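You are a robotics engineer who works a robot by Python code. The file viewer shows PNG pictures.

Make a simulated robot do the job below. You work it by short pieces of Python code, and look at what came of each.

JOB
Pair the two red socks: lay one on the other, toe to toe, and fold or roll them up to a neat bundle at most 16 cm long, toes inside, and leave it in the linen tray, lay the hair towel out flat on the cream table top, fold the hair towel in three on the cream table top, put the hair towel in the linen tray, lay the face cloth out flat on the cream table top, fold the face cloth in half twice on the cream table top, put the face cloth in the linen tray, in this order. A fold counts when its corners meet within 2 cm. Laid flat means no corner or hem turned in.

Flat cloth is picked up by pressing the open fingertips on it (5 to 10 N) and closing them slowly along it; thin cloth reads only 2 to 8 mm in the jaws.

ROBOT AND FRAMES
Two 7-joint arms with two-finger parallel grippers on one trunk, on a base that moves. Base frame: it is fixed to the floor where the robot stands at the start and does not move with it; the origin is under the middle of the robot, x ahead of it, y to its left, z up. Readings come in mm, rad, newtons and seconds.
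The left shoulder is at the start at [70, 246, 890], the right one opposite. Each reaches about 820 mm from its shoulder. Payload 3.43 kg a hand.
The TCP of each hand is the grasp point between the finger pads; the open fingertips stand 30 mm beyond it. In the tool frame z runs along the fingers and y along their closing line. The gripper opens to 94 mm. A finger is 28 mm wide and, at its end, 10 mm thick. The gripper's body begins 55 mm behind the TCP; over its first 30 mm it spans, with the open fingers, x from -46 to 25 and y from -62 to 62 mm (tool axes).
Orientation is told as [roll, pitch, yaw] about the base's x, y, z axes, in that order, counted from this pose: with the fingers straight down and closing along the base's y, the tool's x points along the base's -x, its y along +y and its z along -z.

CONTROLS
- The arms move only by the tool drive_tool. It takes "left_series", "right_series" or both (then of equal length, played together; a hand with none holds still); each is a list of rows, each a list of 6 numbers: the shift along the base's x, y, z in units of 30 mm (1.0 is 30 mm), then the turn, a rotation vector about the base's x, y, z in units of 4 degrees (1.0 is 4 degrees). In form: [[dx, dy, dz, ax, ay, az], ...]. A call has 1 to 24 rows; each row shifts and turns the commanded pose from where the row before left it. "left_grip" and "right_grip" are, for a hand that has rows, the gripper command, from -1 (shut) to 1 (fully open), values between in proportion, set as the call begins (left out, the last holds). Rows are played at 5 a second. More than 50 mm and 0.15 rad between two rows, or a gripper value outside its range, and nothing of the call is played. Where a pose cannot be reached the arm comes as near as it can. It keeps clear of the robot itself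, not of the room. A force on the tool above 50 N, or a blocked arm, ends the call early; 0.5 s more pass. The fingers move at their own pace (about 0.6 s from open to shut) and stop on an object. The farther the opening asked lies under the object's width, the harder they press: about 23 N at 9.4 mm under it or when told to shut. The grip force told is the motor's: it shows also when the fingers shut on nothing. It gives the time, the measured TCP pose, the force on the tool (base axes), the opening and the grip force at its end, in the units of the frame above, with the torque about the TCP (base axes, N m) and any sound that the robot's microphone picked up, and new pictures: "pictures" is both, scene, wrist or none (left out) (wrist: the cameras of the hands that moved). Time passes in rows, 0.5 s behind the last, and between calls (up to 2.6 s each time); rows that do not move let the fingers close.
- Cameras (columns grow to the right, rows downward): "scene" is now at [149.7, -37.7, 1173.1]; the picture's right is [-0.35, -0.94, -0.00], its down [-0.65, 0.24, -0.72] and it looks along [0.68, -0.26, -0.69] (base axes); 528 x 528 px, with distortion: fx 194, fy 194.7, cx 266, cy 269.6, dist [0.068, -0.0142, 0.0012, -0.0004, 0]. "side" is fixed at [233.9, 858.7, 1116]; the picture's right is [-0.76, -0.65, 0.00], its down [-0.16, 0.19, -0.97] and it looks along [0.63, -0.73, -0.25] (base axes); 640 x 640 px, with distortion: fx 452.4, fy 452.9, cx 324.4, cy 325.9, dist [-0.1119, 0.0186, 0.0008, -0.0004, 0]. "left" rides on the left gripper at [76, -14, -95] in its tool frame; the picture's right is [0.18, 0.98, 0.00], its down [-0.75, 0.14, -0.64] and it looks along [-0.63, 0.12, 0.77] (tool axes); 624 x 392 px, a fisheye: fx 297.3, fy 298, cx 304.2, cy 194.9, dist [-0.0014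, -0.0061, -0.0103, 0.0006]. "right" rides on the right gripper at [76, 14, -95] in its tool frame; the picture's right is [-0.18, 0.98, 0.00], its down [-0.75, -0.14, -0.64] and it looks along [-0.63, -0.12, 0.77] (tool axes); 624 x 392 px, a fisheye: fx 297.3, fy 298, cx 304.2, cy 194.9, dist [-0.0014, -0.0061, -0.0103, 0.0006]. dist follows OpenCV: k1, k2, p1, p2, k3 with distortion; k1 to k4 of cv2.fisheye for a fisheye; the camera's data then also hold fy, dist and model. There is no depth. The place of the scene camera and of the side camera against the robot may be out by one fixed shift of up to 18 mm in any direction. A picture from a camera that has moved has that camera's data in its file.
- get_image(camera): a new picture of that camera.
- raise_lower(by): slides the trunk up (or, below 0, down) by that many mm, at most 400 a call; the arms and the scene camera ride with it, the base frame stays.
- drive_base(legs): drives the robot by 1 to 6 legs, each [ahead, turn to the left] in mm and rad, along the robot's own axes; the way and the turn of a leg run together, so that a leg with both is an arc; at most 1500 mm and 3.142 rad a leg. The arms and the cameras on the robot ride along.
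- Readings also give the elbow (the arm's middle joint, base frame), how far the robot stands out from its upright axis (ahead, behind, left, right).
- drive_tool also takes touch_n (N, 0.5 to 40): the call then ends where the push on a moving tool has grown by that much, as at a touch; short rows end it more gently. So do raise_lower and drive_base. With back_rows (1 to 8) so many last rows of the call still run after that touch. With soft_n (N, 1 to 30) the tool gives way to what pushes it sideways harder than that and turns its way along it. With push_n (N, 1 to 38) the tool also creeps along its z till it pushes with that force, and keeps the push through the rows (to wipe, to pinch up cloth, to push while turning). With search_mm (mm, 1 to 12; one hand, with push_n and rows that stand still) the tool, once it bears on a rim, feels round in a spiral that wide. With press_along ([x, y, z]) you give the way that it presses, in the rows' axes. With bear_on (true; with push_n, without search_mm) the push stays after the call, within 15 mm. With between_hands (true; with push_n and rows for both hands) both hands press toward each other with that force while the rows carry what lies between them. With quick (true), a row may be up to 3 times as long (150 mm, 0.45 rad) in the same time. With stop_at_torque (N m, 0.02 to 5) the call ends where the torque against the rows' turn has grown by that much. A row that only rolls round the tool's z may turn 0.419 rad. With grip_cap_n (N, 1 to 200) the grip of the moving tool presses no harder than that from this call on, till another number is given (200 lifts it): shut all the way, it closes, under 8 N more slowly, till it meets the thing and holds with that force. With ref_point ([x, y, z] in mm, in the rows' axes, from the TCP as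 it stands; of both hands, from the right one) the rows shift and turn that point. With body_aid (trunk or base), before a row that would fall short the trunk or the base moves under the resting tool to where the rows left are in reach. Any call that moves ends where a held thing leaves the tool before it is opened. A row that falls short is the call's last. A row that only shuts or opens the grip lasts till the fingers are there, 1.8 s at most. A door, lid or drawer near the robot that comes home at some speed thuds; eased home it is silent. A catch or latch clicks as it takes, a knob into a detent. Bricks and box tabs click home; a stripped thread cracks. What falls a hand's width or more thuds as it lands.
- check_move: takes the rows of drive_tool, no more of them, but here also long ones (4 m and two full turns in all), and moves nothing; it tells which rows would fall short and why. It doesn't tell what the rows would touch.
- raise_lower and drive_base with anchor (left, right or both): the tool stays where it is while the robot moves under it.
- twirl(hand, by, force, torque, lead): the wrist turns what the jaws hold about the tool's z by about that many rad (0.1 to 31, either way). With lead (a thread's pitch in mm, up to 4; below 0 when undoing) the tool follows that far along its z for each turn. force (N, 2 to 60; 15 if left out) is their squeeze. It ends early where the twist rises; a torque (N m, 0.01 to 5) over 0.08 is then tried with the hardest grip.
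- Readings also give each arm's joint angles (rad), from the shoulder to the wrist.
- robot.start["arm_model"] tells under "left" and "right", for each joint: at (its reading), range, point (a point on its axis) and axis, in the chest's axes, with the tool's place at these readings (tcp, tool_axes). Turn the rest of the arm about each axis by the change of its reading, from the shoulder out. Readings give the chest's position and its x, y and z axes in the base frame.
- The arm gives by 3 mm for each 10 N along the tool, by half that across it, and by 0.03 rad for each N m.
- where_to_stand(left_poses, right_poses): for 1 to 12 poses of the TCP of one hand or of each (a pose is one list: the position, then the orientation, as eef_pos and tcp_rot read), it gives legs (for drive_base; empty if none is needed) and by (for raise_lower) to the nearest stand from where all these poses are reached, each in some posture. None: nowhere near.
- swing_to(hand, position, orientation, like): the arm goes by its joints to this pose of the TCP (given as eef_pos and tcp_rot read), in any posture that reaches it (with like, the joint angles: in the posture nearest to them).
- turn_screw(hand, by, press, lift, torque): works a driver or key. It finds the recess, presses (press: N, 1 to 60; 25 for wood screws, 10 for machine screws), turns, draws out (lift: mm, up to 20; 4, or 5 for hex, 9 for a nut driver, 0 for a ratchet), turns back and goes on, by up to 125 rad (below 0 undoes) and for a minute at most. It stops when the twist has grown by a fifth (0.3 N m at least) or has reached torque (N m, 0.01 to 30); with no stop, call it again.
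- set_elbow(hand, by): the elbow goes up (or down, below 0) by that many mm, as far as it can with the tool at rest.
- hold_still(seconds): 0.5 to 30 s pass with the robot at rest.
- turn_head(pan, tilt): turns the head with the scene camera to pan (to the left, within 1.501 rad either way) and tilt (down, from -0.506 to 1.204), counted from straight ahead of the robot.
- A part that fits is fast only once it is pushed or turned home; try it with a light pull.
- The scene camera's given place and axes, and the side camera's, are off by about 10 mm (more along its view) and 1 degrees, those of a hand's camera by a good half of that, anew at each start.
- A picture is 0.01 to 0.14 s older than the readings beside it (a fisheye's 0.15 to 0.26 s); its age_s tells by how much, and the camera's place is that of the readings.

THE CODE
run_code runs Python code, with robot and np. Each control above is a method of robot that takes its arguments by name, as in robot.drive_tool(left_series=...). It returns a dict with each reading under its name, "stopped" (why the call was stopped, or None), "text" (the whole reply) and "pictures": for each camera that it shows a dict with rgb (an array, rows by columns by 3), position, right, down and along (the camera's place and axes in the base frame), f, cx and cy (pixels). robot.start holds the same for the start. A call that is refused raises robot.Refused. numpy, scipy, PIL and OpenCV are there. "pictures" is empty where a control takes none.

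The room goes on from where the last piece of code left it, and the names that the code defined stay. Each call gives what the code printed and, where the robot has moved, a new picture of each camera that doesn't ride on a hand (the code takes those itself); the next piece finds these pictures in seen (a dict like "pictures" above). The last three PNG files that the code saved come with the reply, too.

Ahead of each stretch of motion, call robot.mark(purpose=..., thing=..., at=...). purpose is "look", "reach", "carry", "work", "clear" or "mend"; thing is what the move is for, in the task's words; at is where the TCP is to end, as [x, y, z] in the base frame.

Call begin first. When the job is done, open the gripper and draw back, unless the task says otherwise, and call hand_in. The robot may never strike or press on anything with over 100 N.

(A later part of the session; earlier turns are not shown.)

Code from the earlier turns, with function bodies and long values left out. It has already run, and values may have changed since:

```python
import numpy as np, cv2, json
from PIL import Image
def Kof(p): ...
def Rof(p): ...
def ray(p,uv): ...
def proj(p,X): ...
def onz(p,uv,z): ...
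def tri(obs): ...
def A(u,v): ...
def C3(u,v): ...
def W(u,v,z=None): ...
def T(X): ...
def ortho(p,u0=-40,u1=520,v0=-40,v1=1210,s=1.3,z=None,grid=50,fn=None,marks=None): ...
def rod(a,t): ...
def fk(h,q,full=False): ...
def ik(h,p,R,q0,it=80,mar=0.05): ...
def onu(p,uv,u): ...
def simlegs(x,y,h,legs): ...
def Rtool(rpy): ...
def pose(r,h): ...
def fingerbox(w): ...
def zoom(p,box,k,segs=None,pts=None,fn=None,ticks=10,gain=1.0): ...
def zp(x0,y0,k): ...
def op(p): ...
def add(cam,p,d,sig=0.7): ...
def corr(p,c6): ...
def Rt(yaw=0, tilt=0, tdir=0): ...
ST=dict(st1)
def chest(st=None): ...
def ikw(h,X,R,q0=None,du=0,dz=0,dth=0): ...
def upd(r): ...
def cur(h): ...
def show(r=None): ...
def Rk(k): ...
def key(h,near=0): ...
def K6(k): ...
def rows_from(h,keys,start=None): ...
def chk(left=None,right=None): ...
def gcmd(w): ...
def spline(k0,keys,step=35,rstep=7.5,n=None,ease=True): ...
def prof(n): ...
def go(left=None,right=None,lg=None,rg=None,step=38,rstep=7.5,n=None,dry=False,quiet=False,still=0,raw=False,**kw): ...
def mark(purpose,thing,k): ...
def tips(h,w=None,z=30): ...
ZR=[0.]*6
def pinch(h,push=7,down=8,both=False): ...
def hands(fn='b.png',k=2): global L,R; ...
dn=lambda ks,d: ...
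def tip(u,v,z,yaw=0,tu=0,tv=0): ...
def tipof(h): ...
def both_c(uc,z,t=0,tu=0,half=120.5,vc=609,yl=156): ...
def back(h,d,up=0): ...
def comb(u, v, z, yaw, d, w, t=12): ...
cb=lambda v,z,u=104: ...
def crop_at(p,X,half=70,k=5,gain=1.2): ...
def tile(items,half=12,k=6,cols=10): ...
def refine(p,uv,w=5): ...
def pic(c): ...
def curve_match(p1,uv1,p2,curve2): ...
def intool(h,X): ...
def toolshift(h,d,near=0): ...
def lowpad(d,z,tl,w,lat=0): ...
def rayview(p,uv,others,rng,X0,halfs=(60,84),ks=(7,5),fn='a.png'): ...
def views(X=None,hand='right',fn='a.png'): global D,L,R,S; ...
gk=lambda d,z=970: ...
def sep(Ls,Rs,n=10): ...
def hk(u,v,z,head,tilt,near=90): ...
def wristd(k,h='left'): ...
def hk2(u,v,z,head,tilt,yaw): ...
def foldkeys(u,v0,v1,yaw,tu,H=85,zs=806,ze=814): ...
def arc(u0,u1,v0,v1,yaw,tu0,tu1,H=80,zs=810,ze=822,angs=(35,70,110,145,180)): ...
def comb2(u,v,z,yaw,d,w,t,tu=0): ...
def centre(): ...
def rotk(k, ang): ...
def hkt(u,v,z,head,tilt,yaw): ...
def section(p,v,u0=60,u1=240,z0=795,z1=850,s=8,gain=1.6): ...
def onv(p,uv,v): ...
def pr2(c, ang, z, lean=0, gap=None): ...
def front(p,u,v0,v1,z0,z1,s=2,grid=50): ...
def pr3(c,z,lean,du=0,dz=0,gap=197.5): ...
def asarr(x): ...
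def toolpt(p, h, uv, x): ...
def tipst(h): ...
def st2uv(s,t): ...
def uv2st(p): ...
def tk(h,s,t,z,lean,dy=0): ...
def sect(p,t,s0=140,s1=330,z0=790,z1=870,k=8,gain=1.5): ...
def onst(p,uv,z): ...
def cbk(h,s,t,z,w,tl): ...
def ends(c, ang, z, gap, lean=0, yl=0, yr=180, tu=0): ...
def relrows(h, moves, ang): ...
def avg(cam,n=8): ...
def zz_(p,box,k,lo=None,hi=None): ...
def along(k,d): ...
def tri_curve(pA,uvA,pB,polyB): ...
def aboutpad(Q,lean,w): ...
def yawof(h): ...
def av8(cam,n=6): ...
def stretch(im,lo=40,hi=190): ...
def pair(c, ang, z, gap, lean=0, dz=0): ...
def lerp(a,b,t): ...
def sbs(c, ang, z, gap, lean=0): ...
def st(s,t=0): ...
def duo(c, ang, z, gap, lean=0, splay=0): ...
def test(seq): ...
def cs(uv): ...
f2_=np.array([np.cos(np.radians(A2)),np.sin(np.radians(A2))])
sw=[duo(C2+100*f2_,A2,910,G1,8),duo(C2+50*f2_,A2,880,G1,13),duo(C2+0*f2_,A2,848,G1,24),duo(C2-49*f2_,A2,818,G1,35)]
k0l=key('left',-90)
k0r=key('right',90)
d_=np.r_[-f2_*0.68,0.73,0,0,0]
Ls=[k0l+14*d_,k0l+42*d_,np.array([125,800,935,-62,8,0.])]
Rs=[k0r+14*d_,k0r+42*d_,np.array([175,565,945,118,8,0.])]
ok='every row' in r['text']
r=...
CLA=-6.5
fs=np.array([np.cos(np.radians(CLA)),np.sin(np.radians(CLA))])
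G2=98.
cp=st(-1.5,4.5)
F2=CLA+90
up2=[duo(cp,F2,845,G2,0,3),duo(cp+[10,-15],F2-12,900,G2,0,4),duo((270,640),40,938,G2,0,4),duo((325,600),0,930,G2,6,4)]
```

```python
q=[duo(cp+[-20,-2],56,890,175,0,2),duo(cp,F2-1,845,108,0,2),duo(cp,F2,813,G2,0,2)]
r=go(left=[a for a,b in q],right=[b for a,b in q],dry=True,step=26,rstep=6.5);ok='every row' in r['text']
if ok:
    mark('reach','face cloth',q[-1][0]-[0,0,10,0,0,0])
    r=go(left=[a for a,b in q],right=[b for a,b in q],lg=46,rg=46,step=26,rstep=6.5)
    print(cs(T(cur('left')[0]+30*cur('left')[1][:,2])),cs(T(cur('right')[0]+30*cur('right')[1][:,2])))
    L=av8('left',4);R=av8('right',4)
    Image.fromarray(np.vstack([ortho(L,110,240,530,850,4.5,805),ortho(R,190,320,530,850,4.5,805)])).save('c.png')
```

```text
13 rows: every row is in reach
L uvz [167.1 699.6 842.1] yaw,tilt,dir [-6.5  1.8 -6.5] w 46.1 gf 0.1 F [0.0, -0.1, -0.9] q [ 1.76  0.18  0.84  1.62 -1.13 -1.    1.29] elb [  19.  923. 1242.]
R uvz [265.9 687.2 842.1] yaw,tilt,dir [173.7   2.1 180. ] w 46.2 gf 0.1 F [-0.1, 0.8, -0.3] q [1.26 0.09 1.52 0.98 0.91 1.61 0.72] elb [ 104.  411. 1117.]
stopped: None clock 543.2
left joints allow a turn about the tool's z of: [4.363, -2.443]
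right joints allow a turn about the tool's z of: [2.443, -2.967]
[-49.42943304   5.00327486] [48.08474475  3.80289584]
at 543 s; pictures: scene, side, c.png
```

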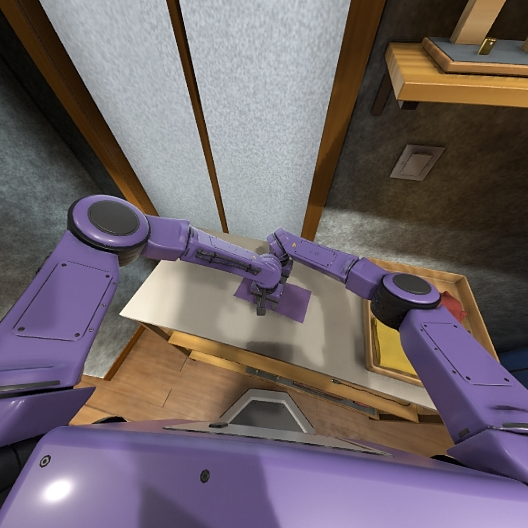

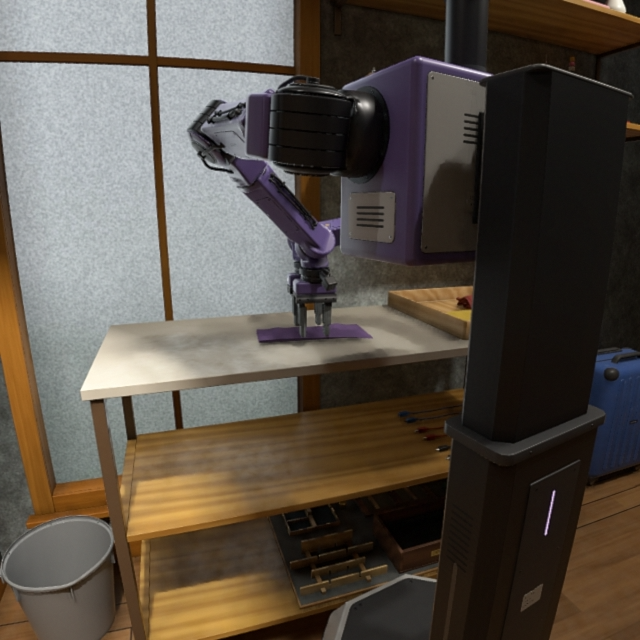

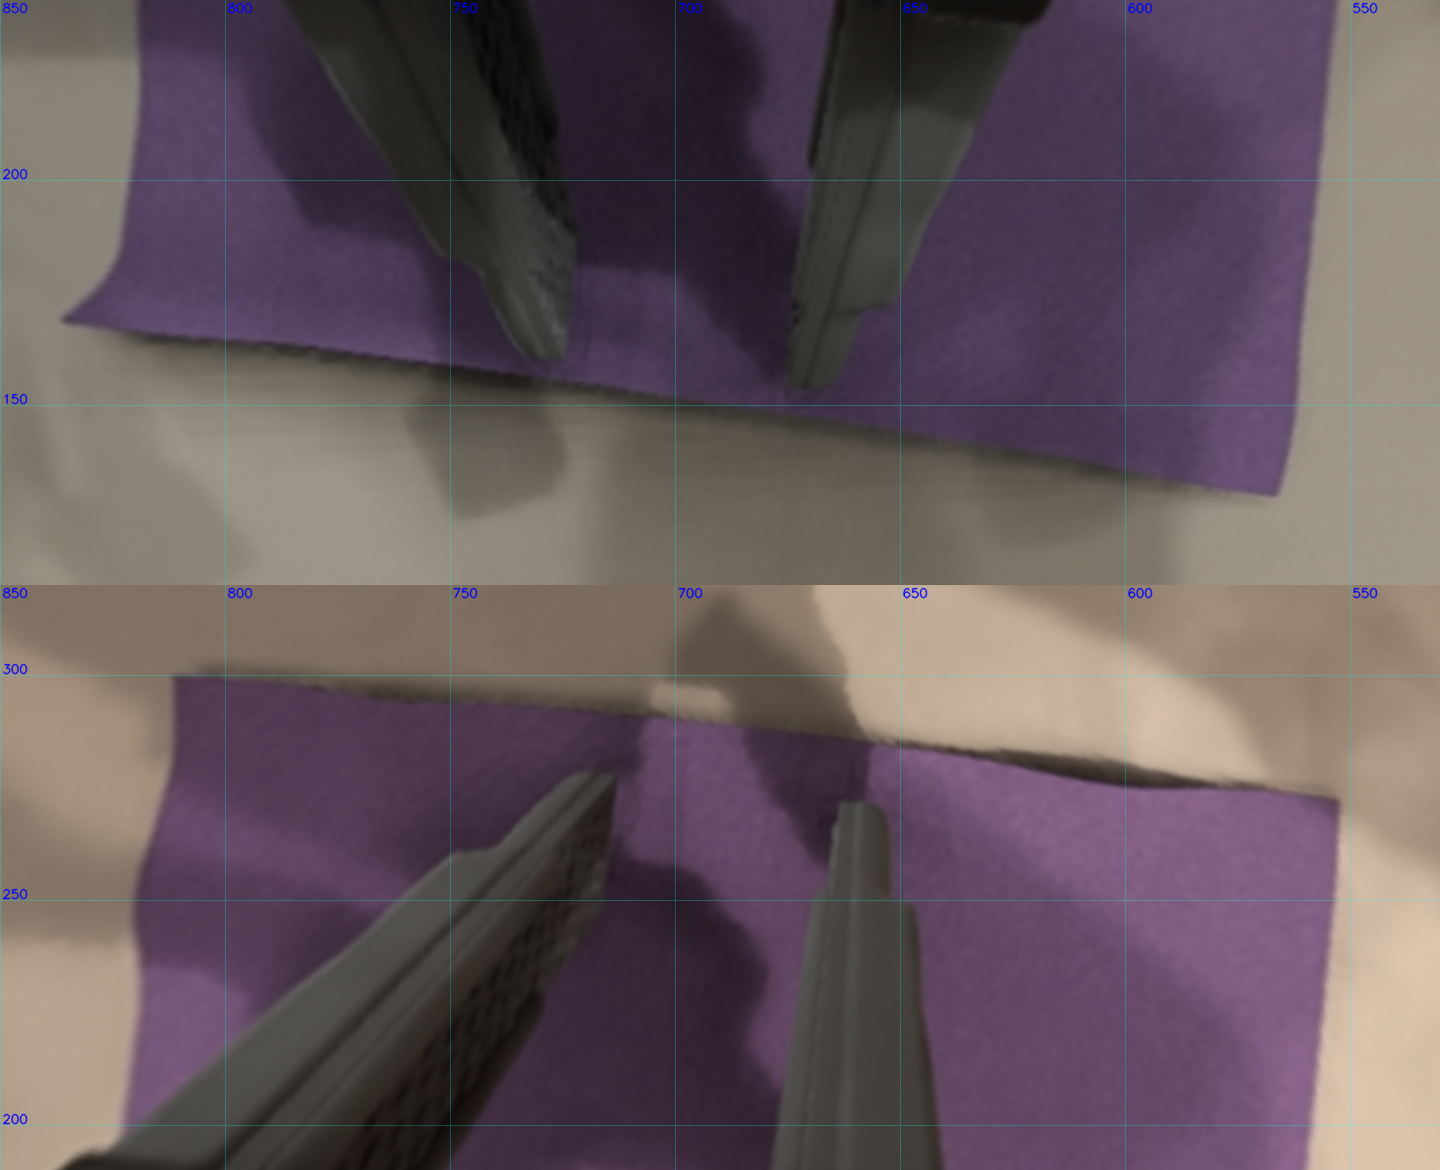

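```python
dl=W(0,-1.5,0)-W(0,0,0)
r=upd(robot.drive_tool(left_series=[[dl[0]/30/2,dl[1]/30/2,-0.1,0,0,0]]*2+[[0,0,-0.1,0,0,0]]*3,right_series=[[0,0,-0.1,0,0,0]]*5,touch_n=2.5))
print([T(ST[x+'_eef_pos']).round(1) for x in ('left','right')],r['stopped'])
r=upd(robot.drive_tool(left_series=[ZR]*3,right_series=[ZR]*3,push_n=8,bear_on=True));show(r)
r=upd(robot.drive_tool(left_series=[ZR]*4,right_series=[ZR]*4,left_grip=-1,right_grip=-1,push_n=8,grip_cap_n=22));show(r)
L=av8('left',4);R=av8('right',4)
Image.fromarray(np.vstack([ortho(L,110,240,530,850,4.5,804),ortho(R,190,320,530,850,4.5,804)])).save('c.png');hands('b.png')
```

```text
[array([165.7, 697.9, 831.7]), array([265.4, 686.8, 832. ])] stopped in row 5 (left hand): the force on the tool changed by as much as was asked; the commanded pose now lies on the row's line, as far along as the tool got
L uvz [165.6 697.9 831.5] yaw,tilt,dir [-6.   1.8 -4.1] w 46.1 gf 0.0 F [1.3, 0.4, 8.7] q [ 1.74  0.16  0.82  1.59 -1.14 -0.98  1.29] elb [  20.  918. 1238.]
R uvz [265.2 687.  831.7] yaw,tilt,dir [173.7   1.9 175.4] w 46.2 gf 0.1 F [-0.5, -2.1, 6.6] q [1.24 0.07 1.52 0.94 0.91 1.59 0.72] elb [  97.  415. 1112.]
stopped: None clock 545.7
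left joints allow a turn about the tool's z of: [4.363, -2.443]
right joints allow a turn about the tool's z of: [2.443, -3.665]
L uvz [165.5 695.8 831.4] yaw,tilt,dir [-6.   2.1 -9.2] w 5.0 gf 3.0 F [-0.7, 0.1, 7.3] q [ 1.74  0.15  0.82  1.59 -1.14 -0.97  1.29] elb [  22.  916. 1237.]
R uvz [264.4 686.2 831.9] yaw,tilt,dir [173.5   1.9 178.7] w 8.0 gf 3.0 F [-0.4, -1.0, 7.8] q [1.24 0.07 1.52 0.94 0.91 1.59 0.72] elb [  97.  415. 1112.]
stopped: None clock 551.6
left joints allow a turn about the tool's z of: [4.363, -2.443]
right joints allow a turn about the tool's z of: [2.443, -3.665]
at 552 s; pictures: scene, side, c.png, b.png
```

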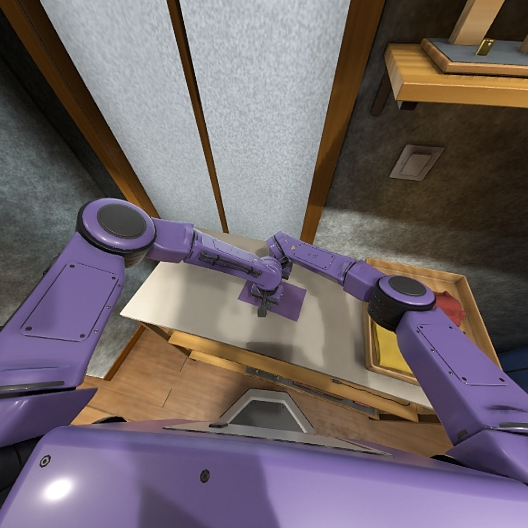

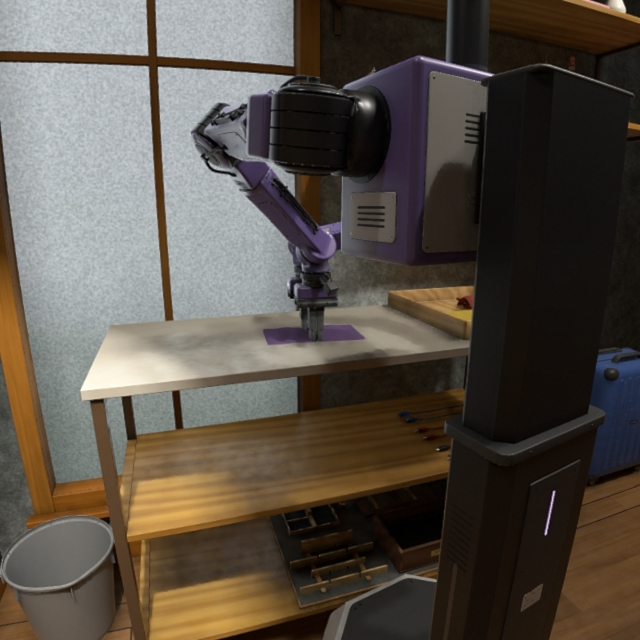

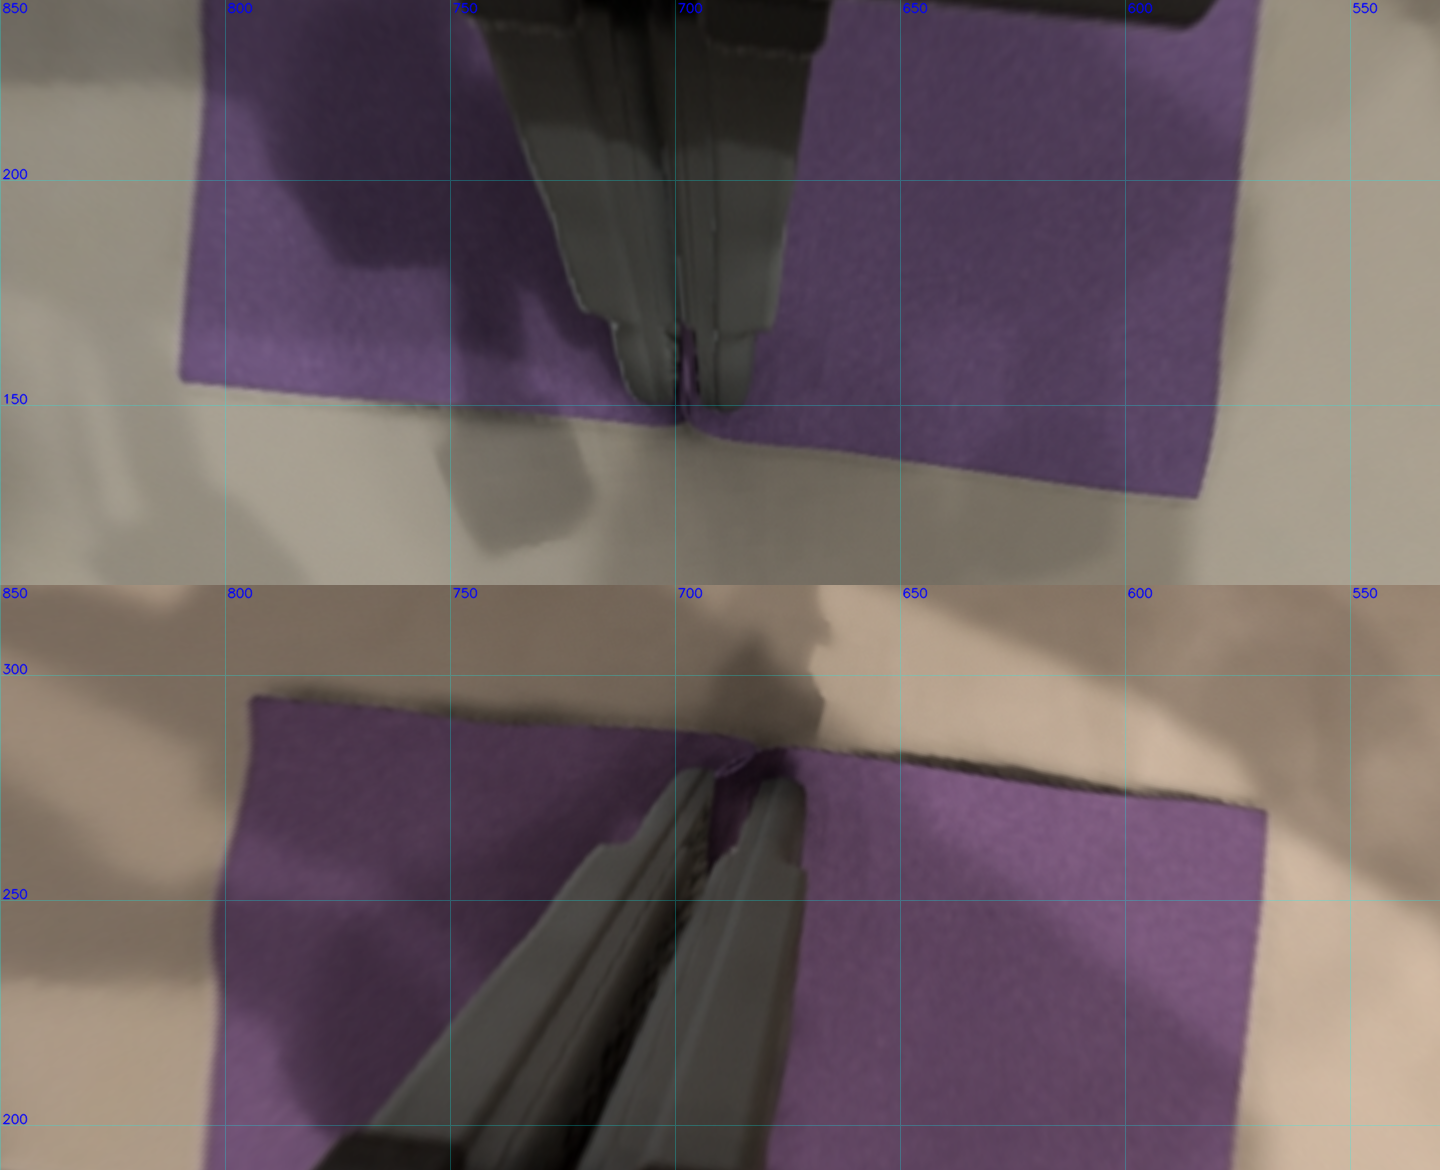

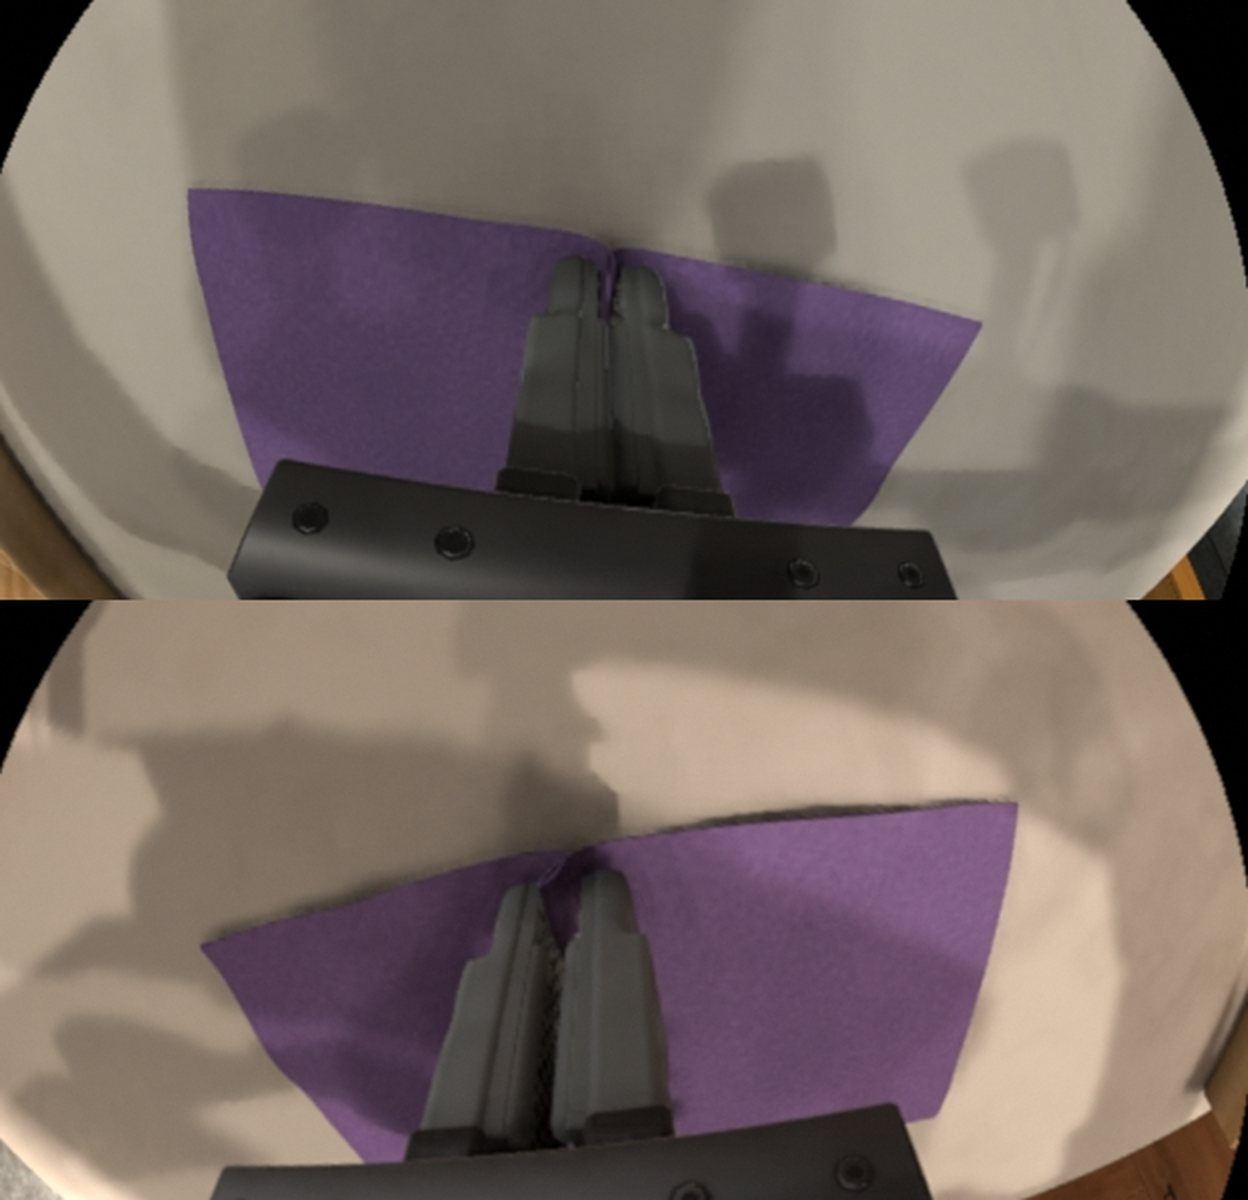

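```python
cp=np.array([215.3,691.]);G2=98.5
A3=0.;f3=np.array([1.,0.]);C3=np.array([200.,600.])
up2=[duo(cp,F2,842,G2,0,2.5),duo(cp+[3,-5],F2-5,900,G2,0,3.5),duo((255,650),45,938,G2,0,4),duo(C3+128*f3,A3,931,G2,6,4)]
sw2=[duo(C3+100*f3,A3,911,G2,8,4),duo(C3+50*f3,A3,881,G2,13,4),duo(C3+0*f3,A3,850,G2,24,4),duo(C3-49*f3,A3,820,G2,35,4)]
print(test(up2+sw2))
r=go(left=[a for a,b in up2],right=[b for a,b in up2],dry=True,step=22,rstep=6);ok='every row' in r['text']
if ok:
    mark('work','face cloth',sw2[-1][0])
    r=go(left=[a for a,b in up2],right=[b for a,b in up2],step=22,rstep=6,lg=0,rg=0,grip_cap_n=200)
    views(W(328,600,870),'left');hands('c.png')
```

```text
every row is in reach
20 rows: every row is in reach
L uvz [324.4 654.3 957.6] yaw,tilt,dir [-90.    7.3 -33.9] w 3.0 gf 22.7 F [-0.2, -1.5, -0.3] q [ 1.62 -0.04  1.25  0.86 -0.91 -1.46 -0.46] elb [  32.  851. 1210.]
R uvz [326.8 548.9 956.4] yaw,tilt,dir [90.4  7.5 32.4] w 2.3 gf 17.8 F [-0.2, 1.9, 0.6] q [1.33 0.58 1.74 1.42 0.76 1.76 2.03] elb [ 101.  268. 1148.]
stopped: None clock 556.1
left joints allow a turn about the tool's z of: [2.618, -3.84]
right joints allow a turn about the tool's z of: [1.571, -5.236]
at 556 s; pictures: scene, side, b.png, a.png, c.png
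```

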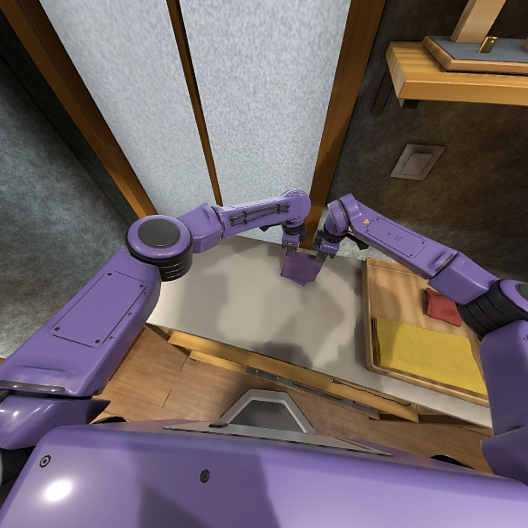

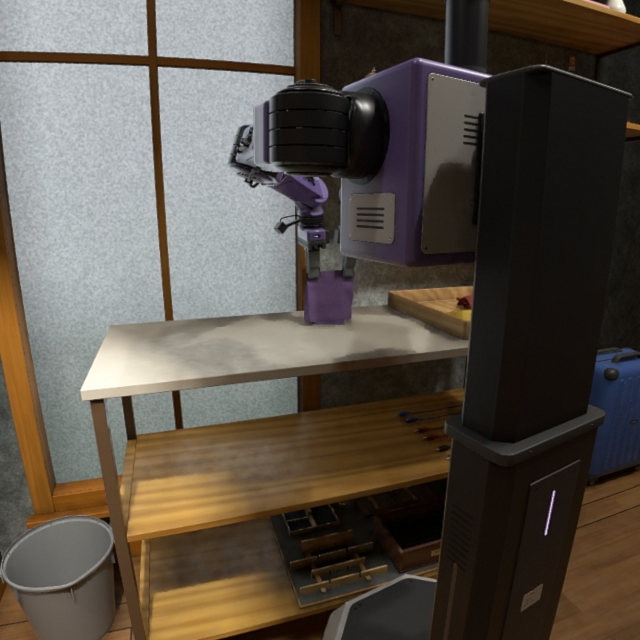

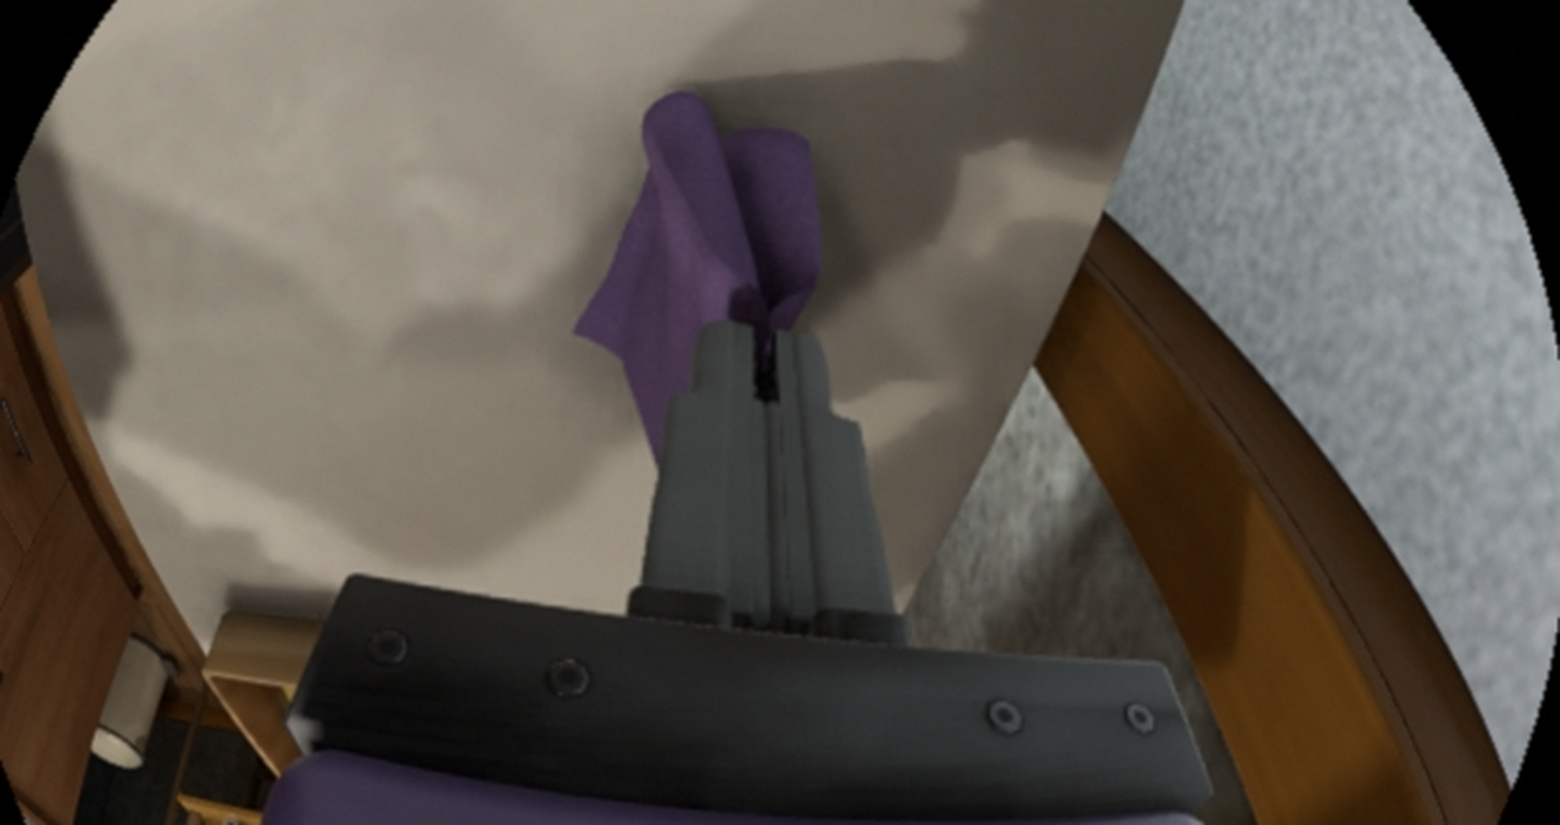

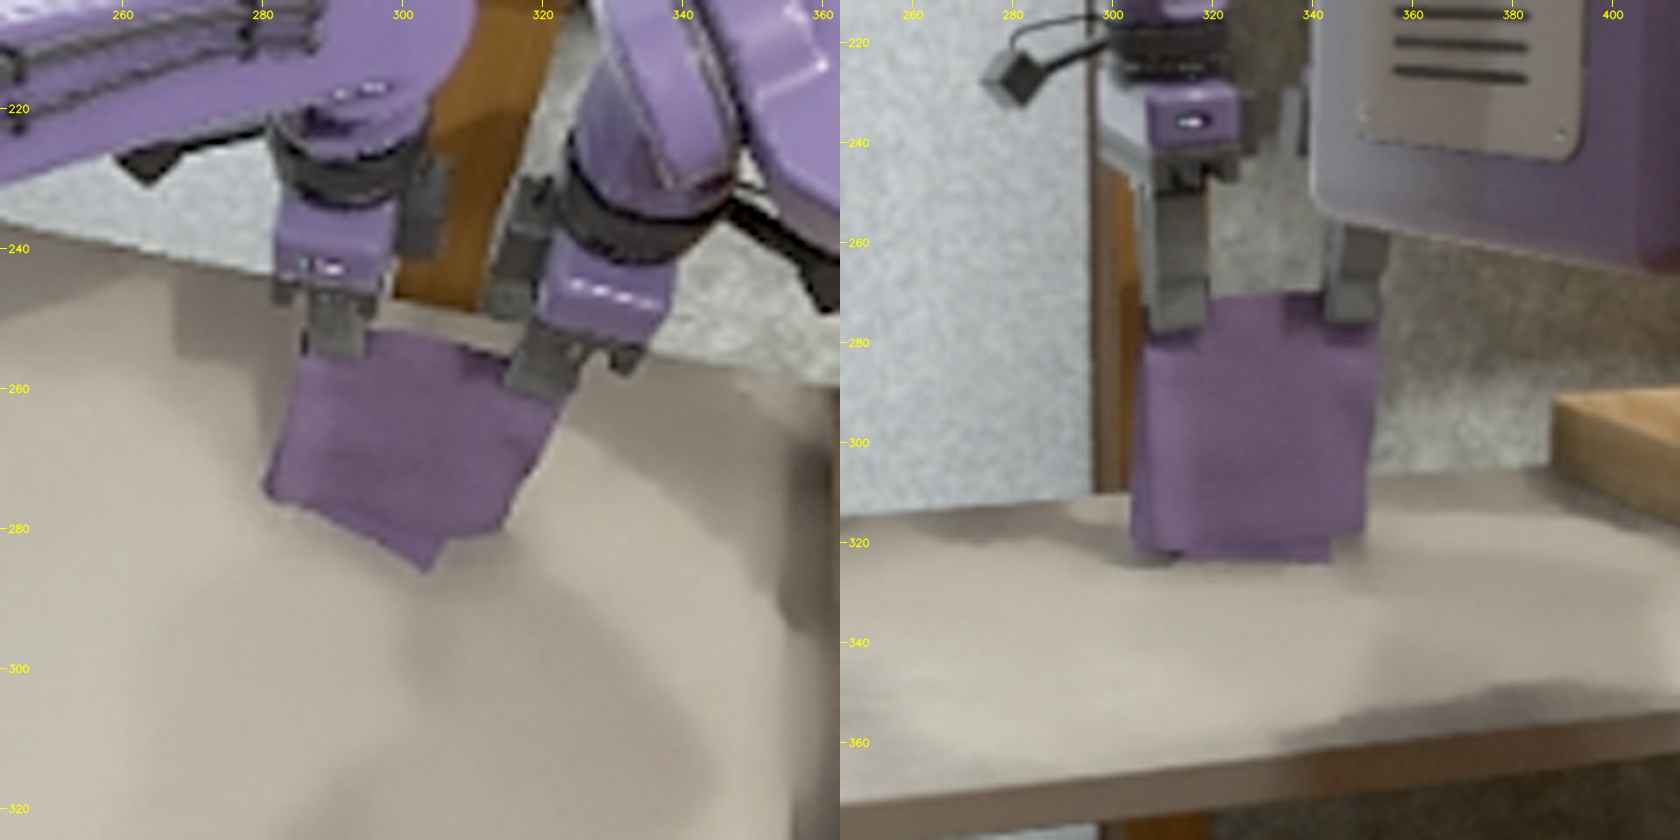

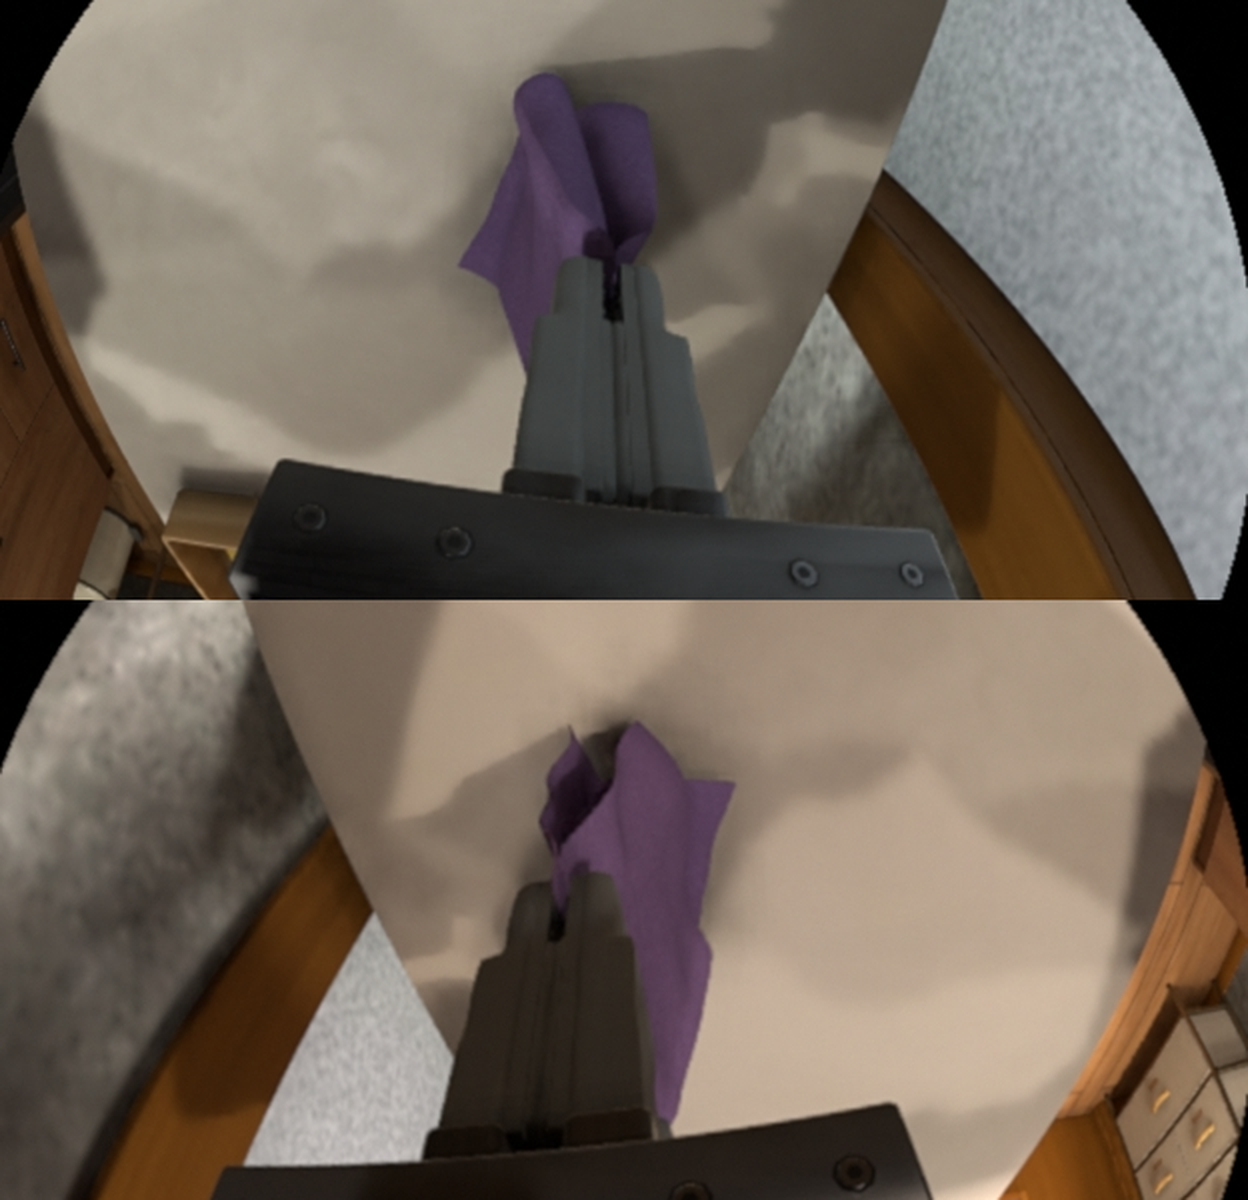

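```python
S=av8('scene',10);D=av8('side',10);L=av8('left',5);R=av8('right',5)
Image.fromarray(np.hstack([stretch(zoom(S,(272,242,332,294),15,ticks=5),40,190),stretch(zoom(D,(298,266,358,331),12,ticks=5),30,170)])).save('a.png')
Image.fromarray(np.hstack([stretch(zoom(L,(215,20,345,200),6),10,150),stretch(zoom(R,(250,45,380,225),6),10,170)])).save('b.png')
for nm,o in [('inner near',[(S,(303.3,286.3)),(D,(343.5,324)),(L,(229.5,133)),(R,(367.5,91))]),('outer near',[(S,(314,280)),(D,(350.5,318.5)),(R,(318,60.5))])]:
    X,e=tri(o);print(nm,T(X).round(0),np.round(e,1))
print(T(onz(R,(285,62),810)).round())
```

```text
inner near [281. 579. 800.] [0.6 0.1 2.  1.4]
outer near [318. 544. 804.] [0.2 0.1 0.7]
[[344. 538. 810.]]
at 556 s; pictures: a.png, b.png
```

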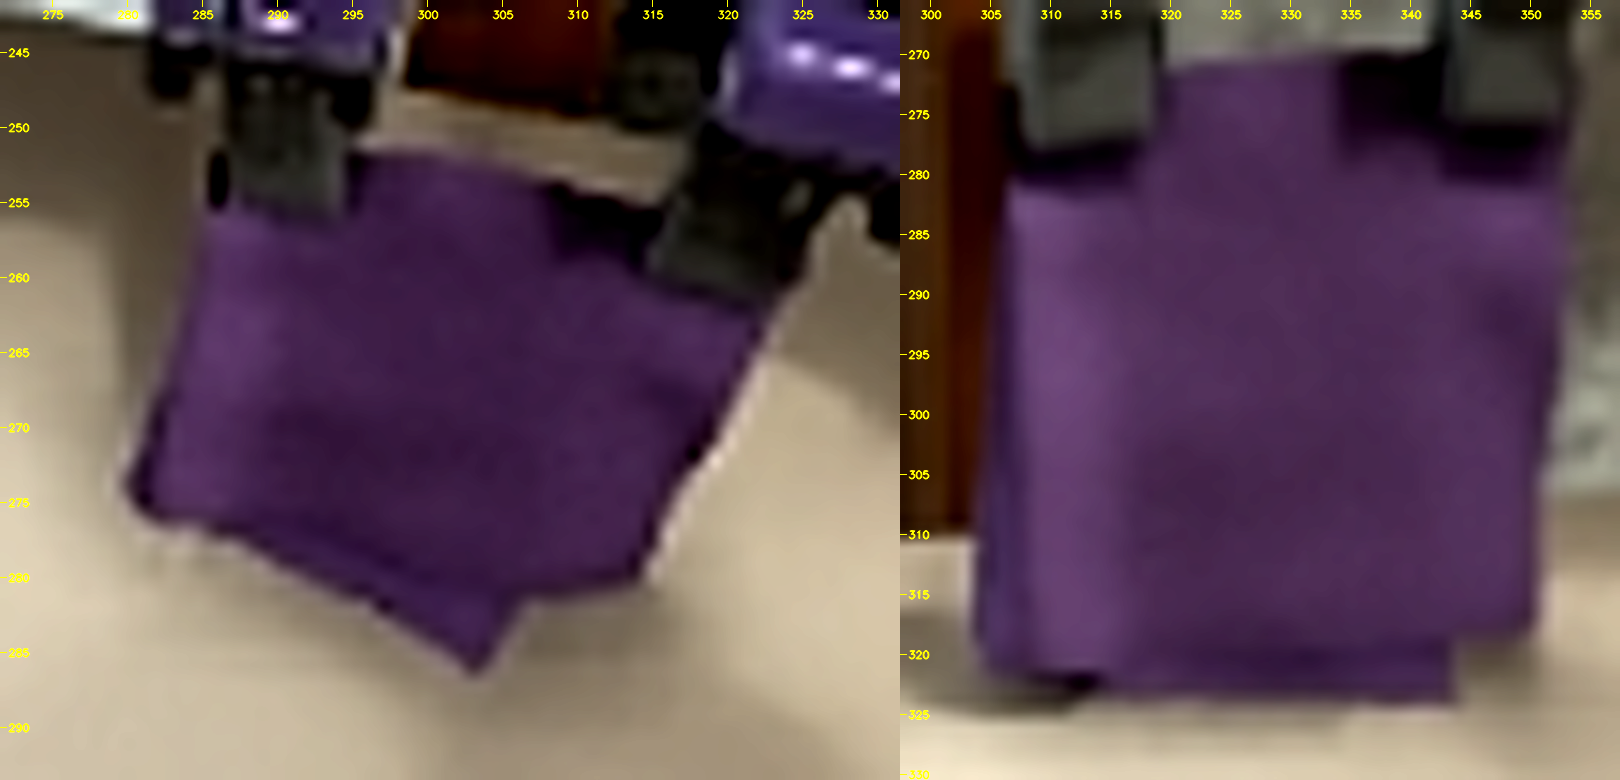

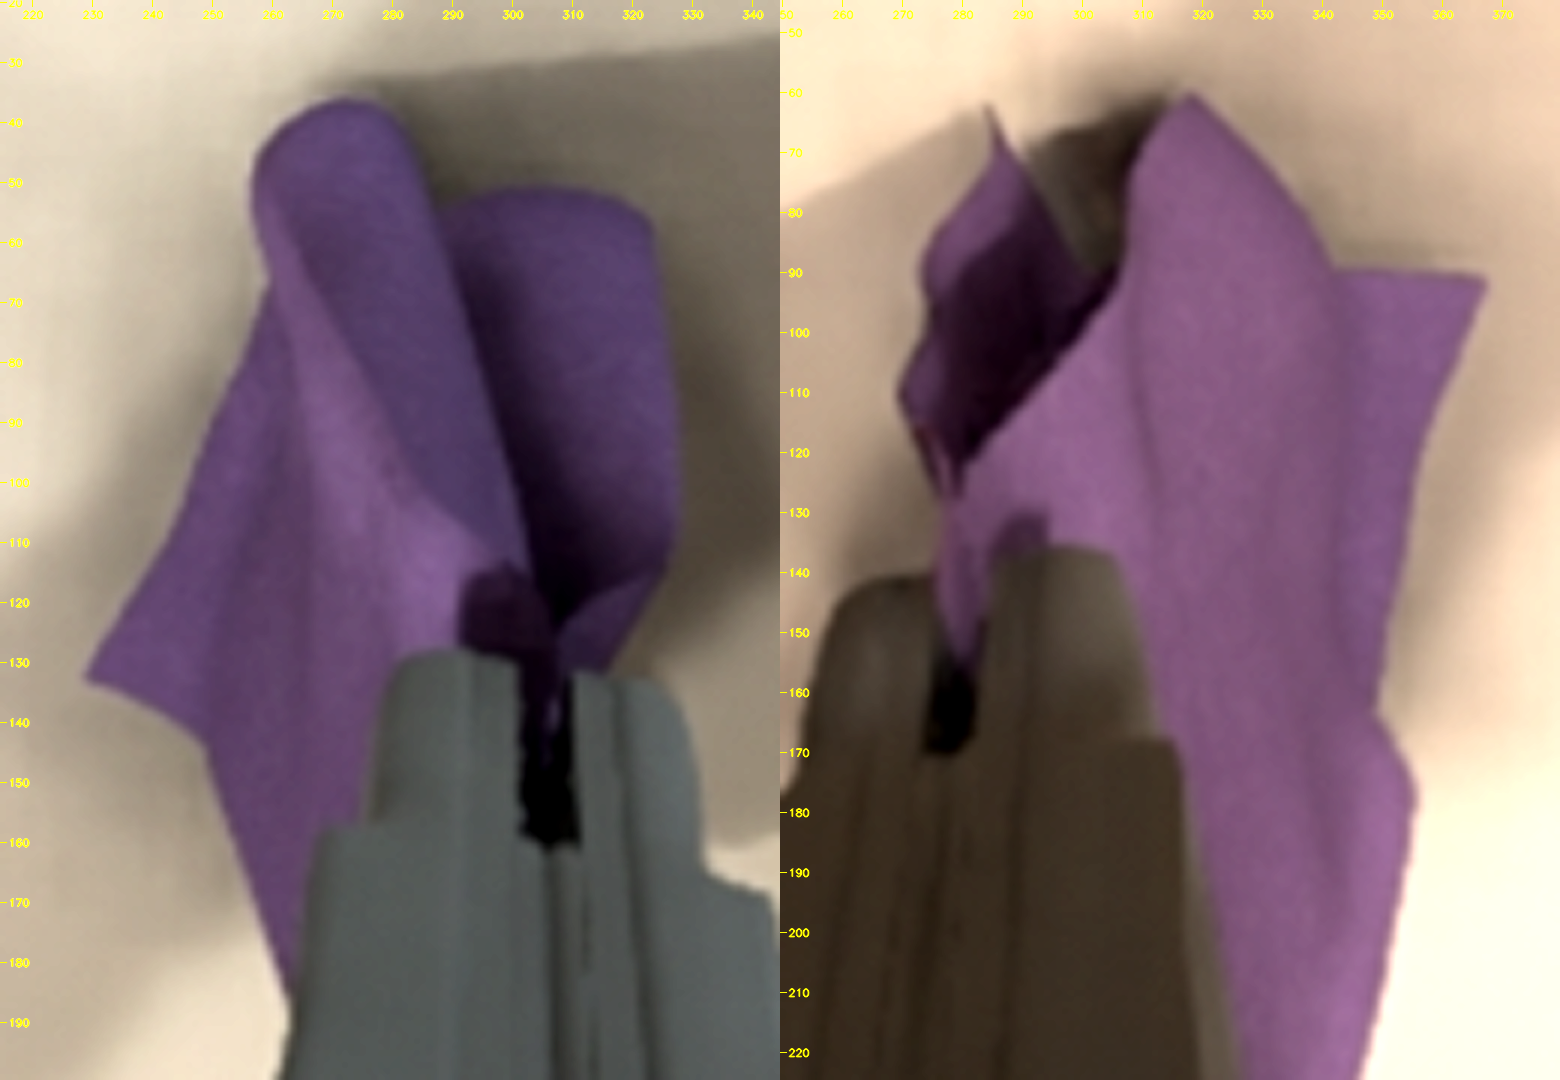

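```python
def tilted(PL,th,gap,splay,ang=0):
    # left fingertips at PL; the line to the right fingertips falls by th; the hands lean with it, wrists apart by splay
    a_=np.radians(ang);s_=np.array([-np.sin(a_),np.cos(a_)]);t_=np.radians(th);PL=np.array(PL,float)
    PR=PL-np.r_[s_*gap*np.cos(t_),gap*np.sin(t_)]
    return tip(*PL,ang-90,*((th-splay)*s_)),tip(*PR,ang+90,*((th+splay)*s_))
for PL,th,sp in (((270,700,1030),46,8),((240,720,1030),50,6),((240,720,1030),56,10),((220,740,1030),60,10)):
    q=[tilted((300,665,985),12,97,5),tilted((np.array(PL)+[300,665,1035])/2,th*0.6,95,sp),tilted(PL,th,94,sp)]
    print(PL,th,sp,test(q)[:330])
```

```text
(270, 700, 1030) 46 8 every row is in reach
(240, 720, 1030) 50 6 every row is in reach
(240, 720, 1030) 56 10 every row is in reach
(220, 740, 1030) 60 10 every row is in reach
at 556 s; pictures: scene, side
```

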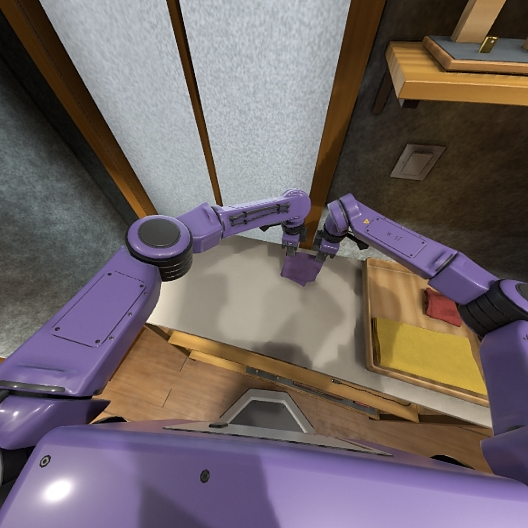

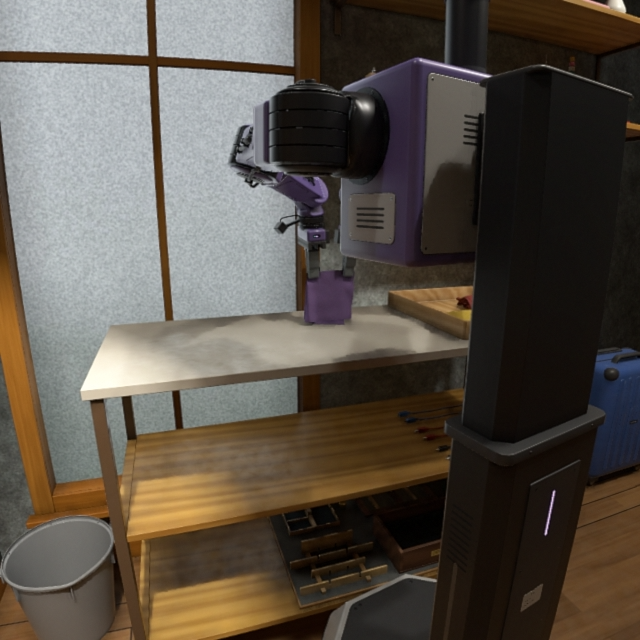

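```python
PLt=(260,700,1020)
q=[tilted((312,660,972),9,98,4),tilted((284,680,1008),30,97,5),tilted(PLt,52,96,6)]
r=go(left=[a for a,b in q],right=[b for a,b in q],dry=True,step=20,rstep=5);ok='every row' in r['text']
if ok:
    mark('mend','face cloth',q[-1][0])
    r=go(left=[a for a,b in q],right=[b for a,b in q],step=20,rstep=5)
    upd(robot.hold_still(seconds=0.8))
    views(W(260,690,930),'right');hands('c.png')
```

```text
14 rows: every row is in reach
L uvz [ 261.6  678.  1041.4] yaw,tilt,dir [-89.9  46.2  90.3] w 2.8 gf 23.0 F [0.5, -0.7, 0.0] q [ 1.8  -0.4   0.92  0.75 -0.53 -2.37  0.11] elb [  19.  756. 1251.]
R uvz [259.3 615.2 960.5] yaw,tilt,dir [90.  58.2 90.2] w 2.3 gf 17.7 F [0.4, -0.1, 0.4] q [0.77 0.75 2.19 1.66 1.51 1.03 1.92] elb [  30.  209. 1061.]
stopped: None clock 559.6
left joints allow a turn about the tool's z of: [3.491, 0.0]
right joints allow a turn about the tool's z of: [1.047, -4.887]
at 561 s; pictures: scene, side, b.png, a.png, c.png
```

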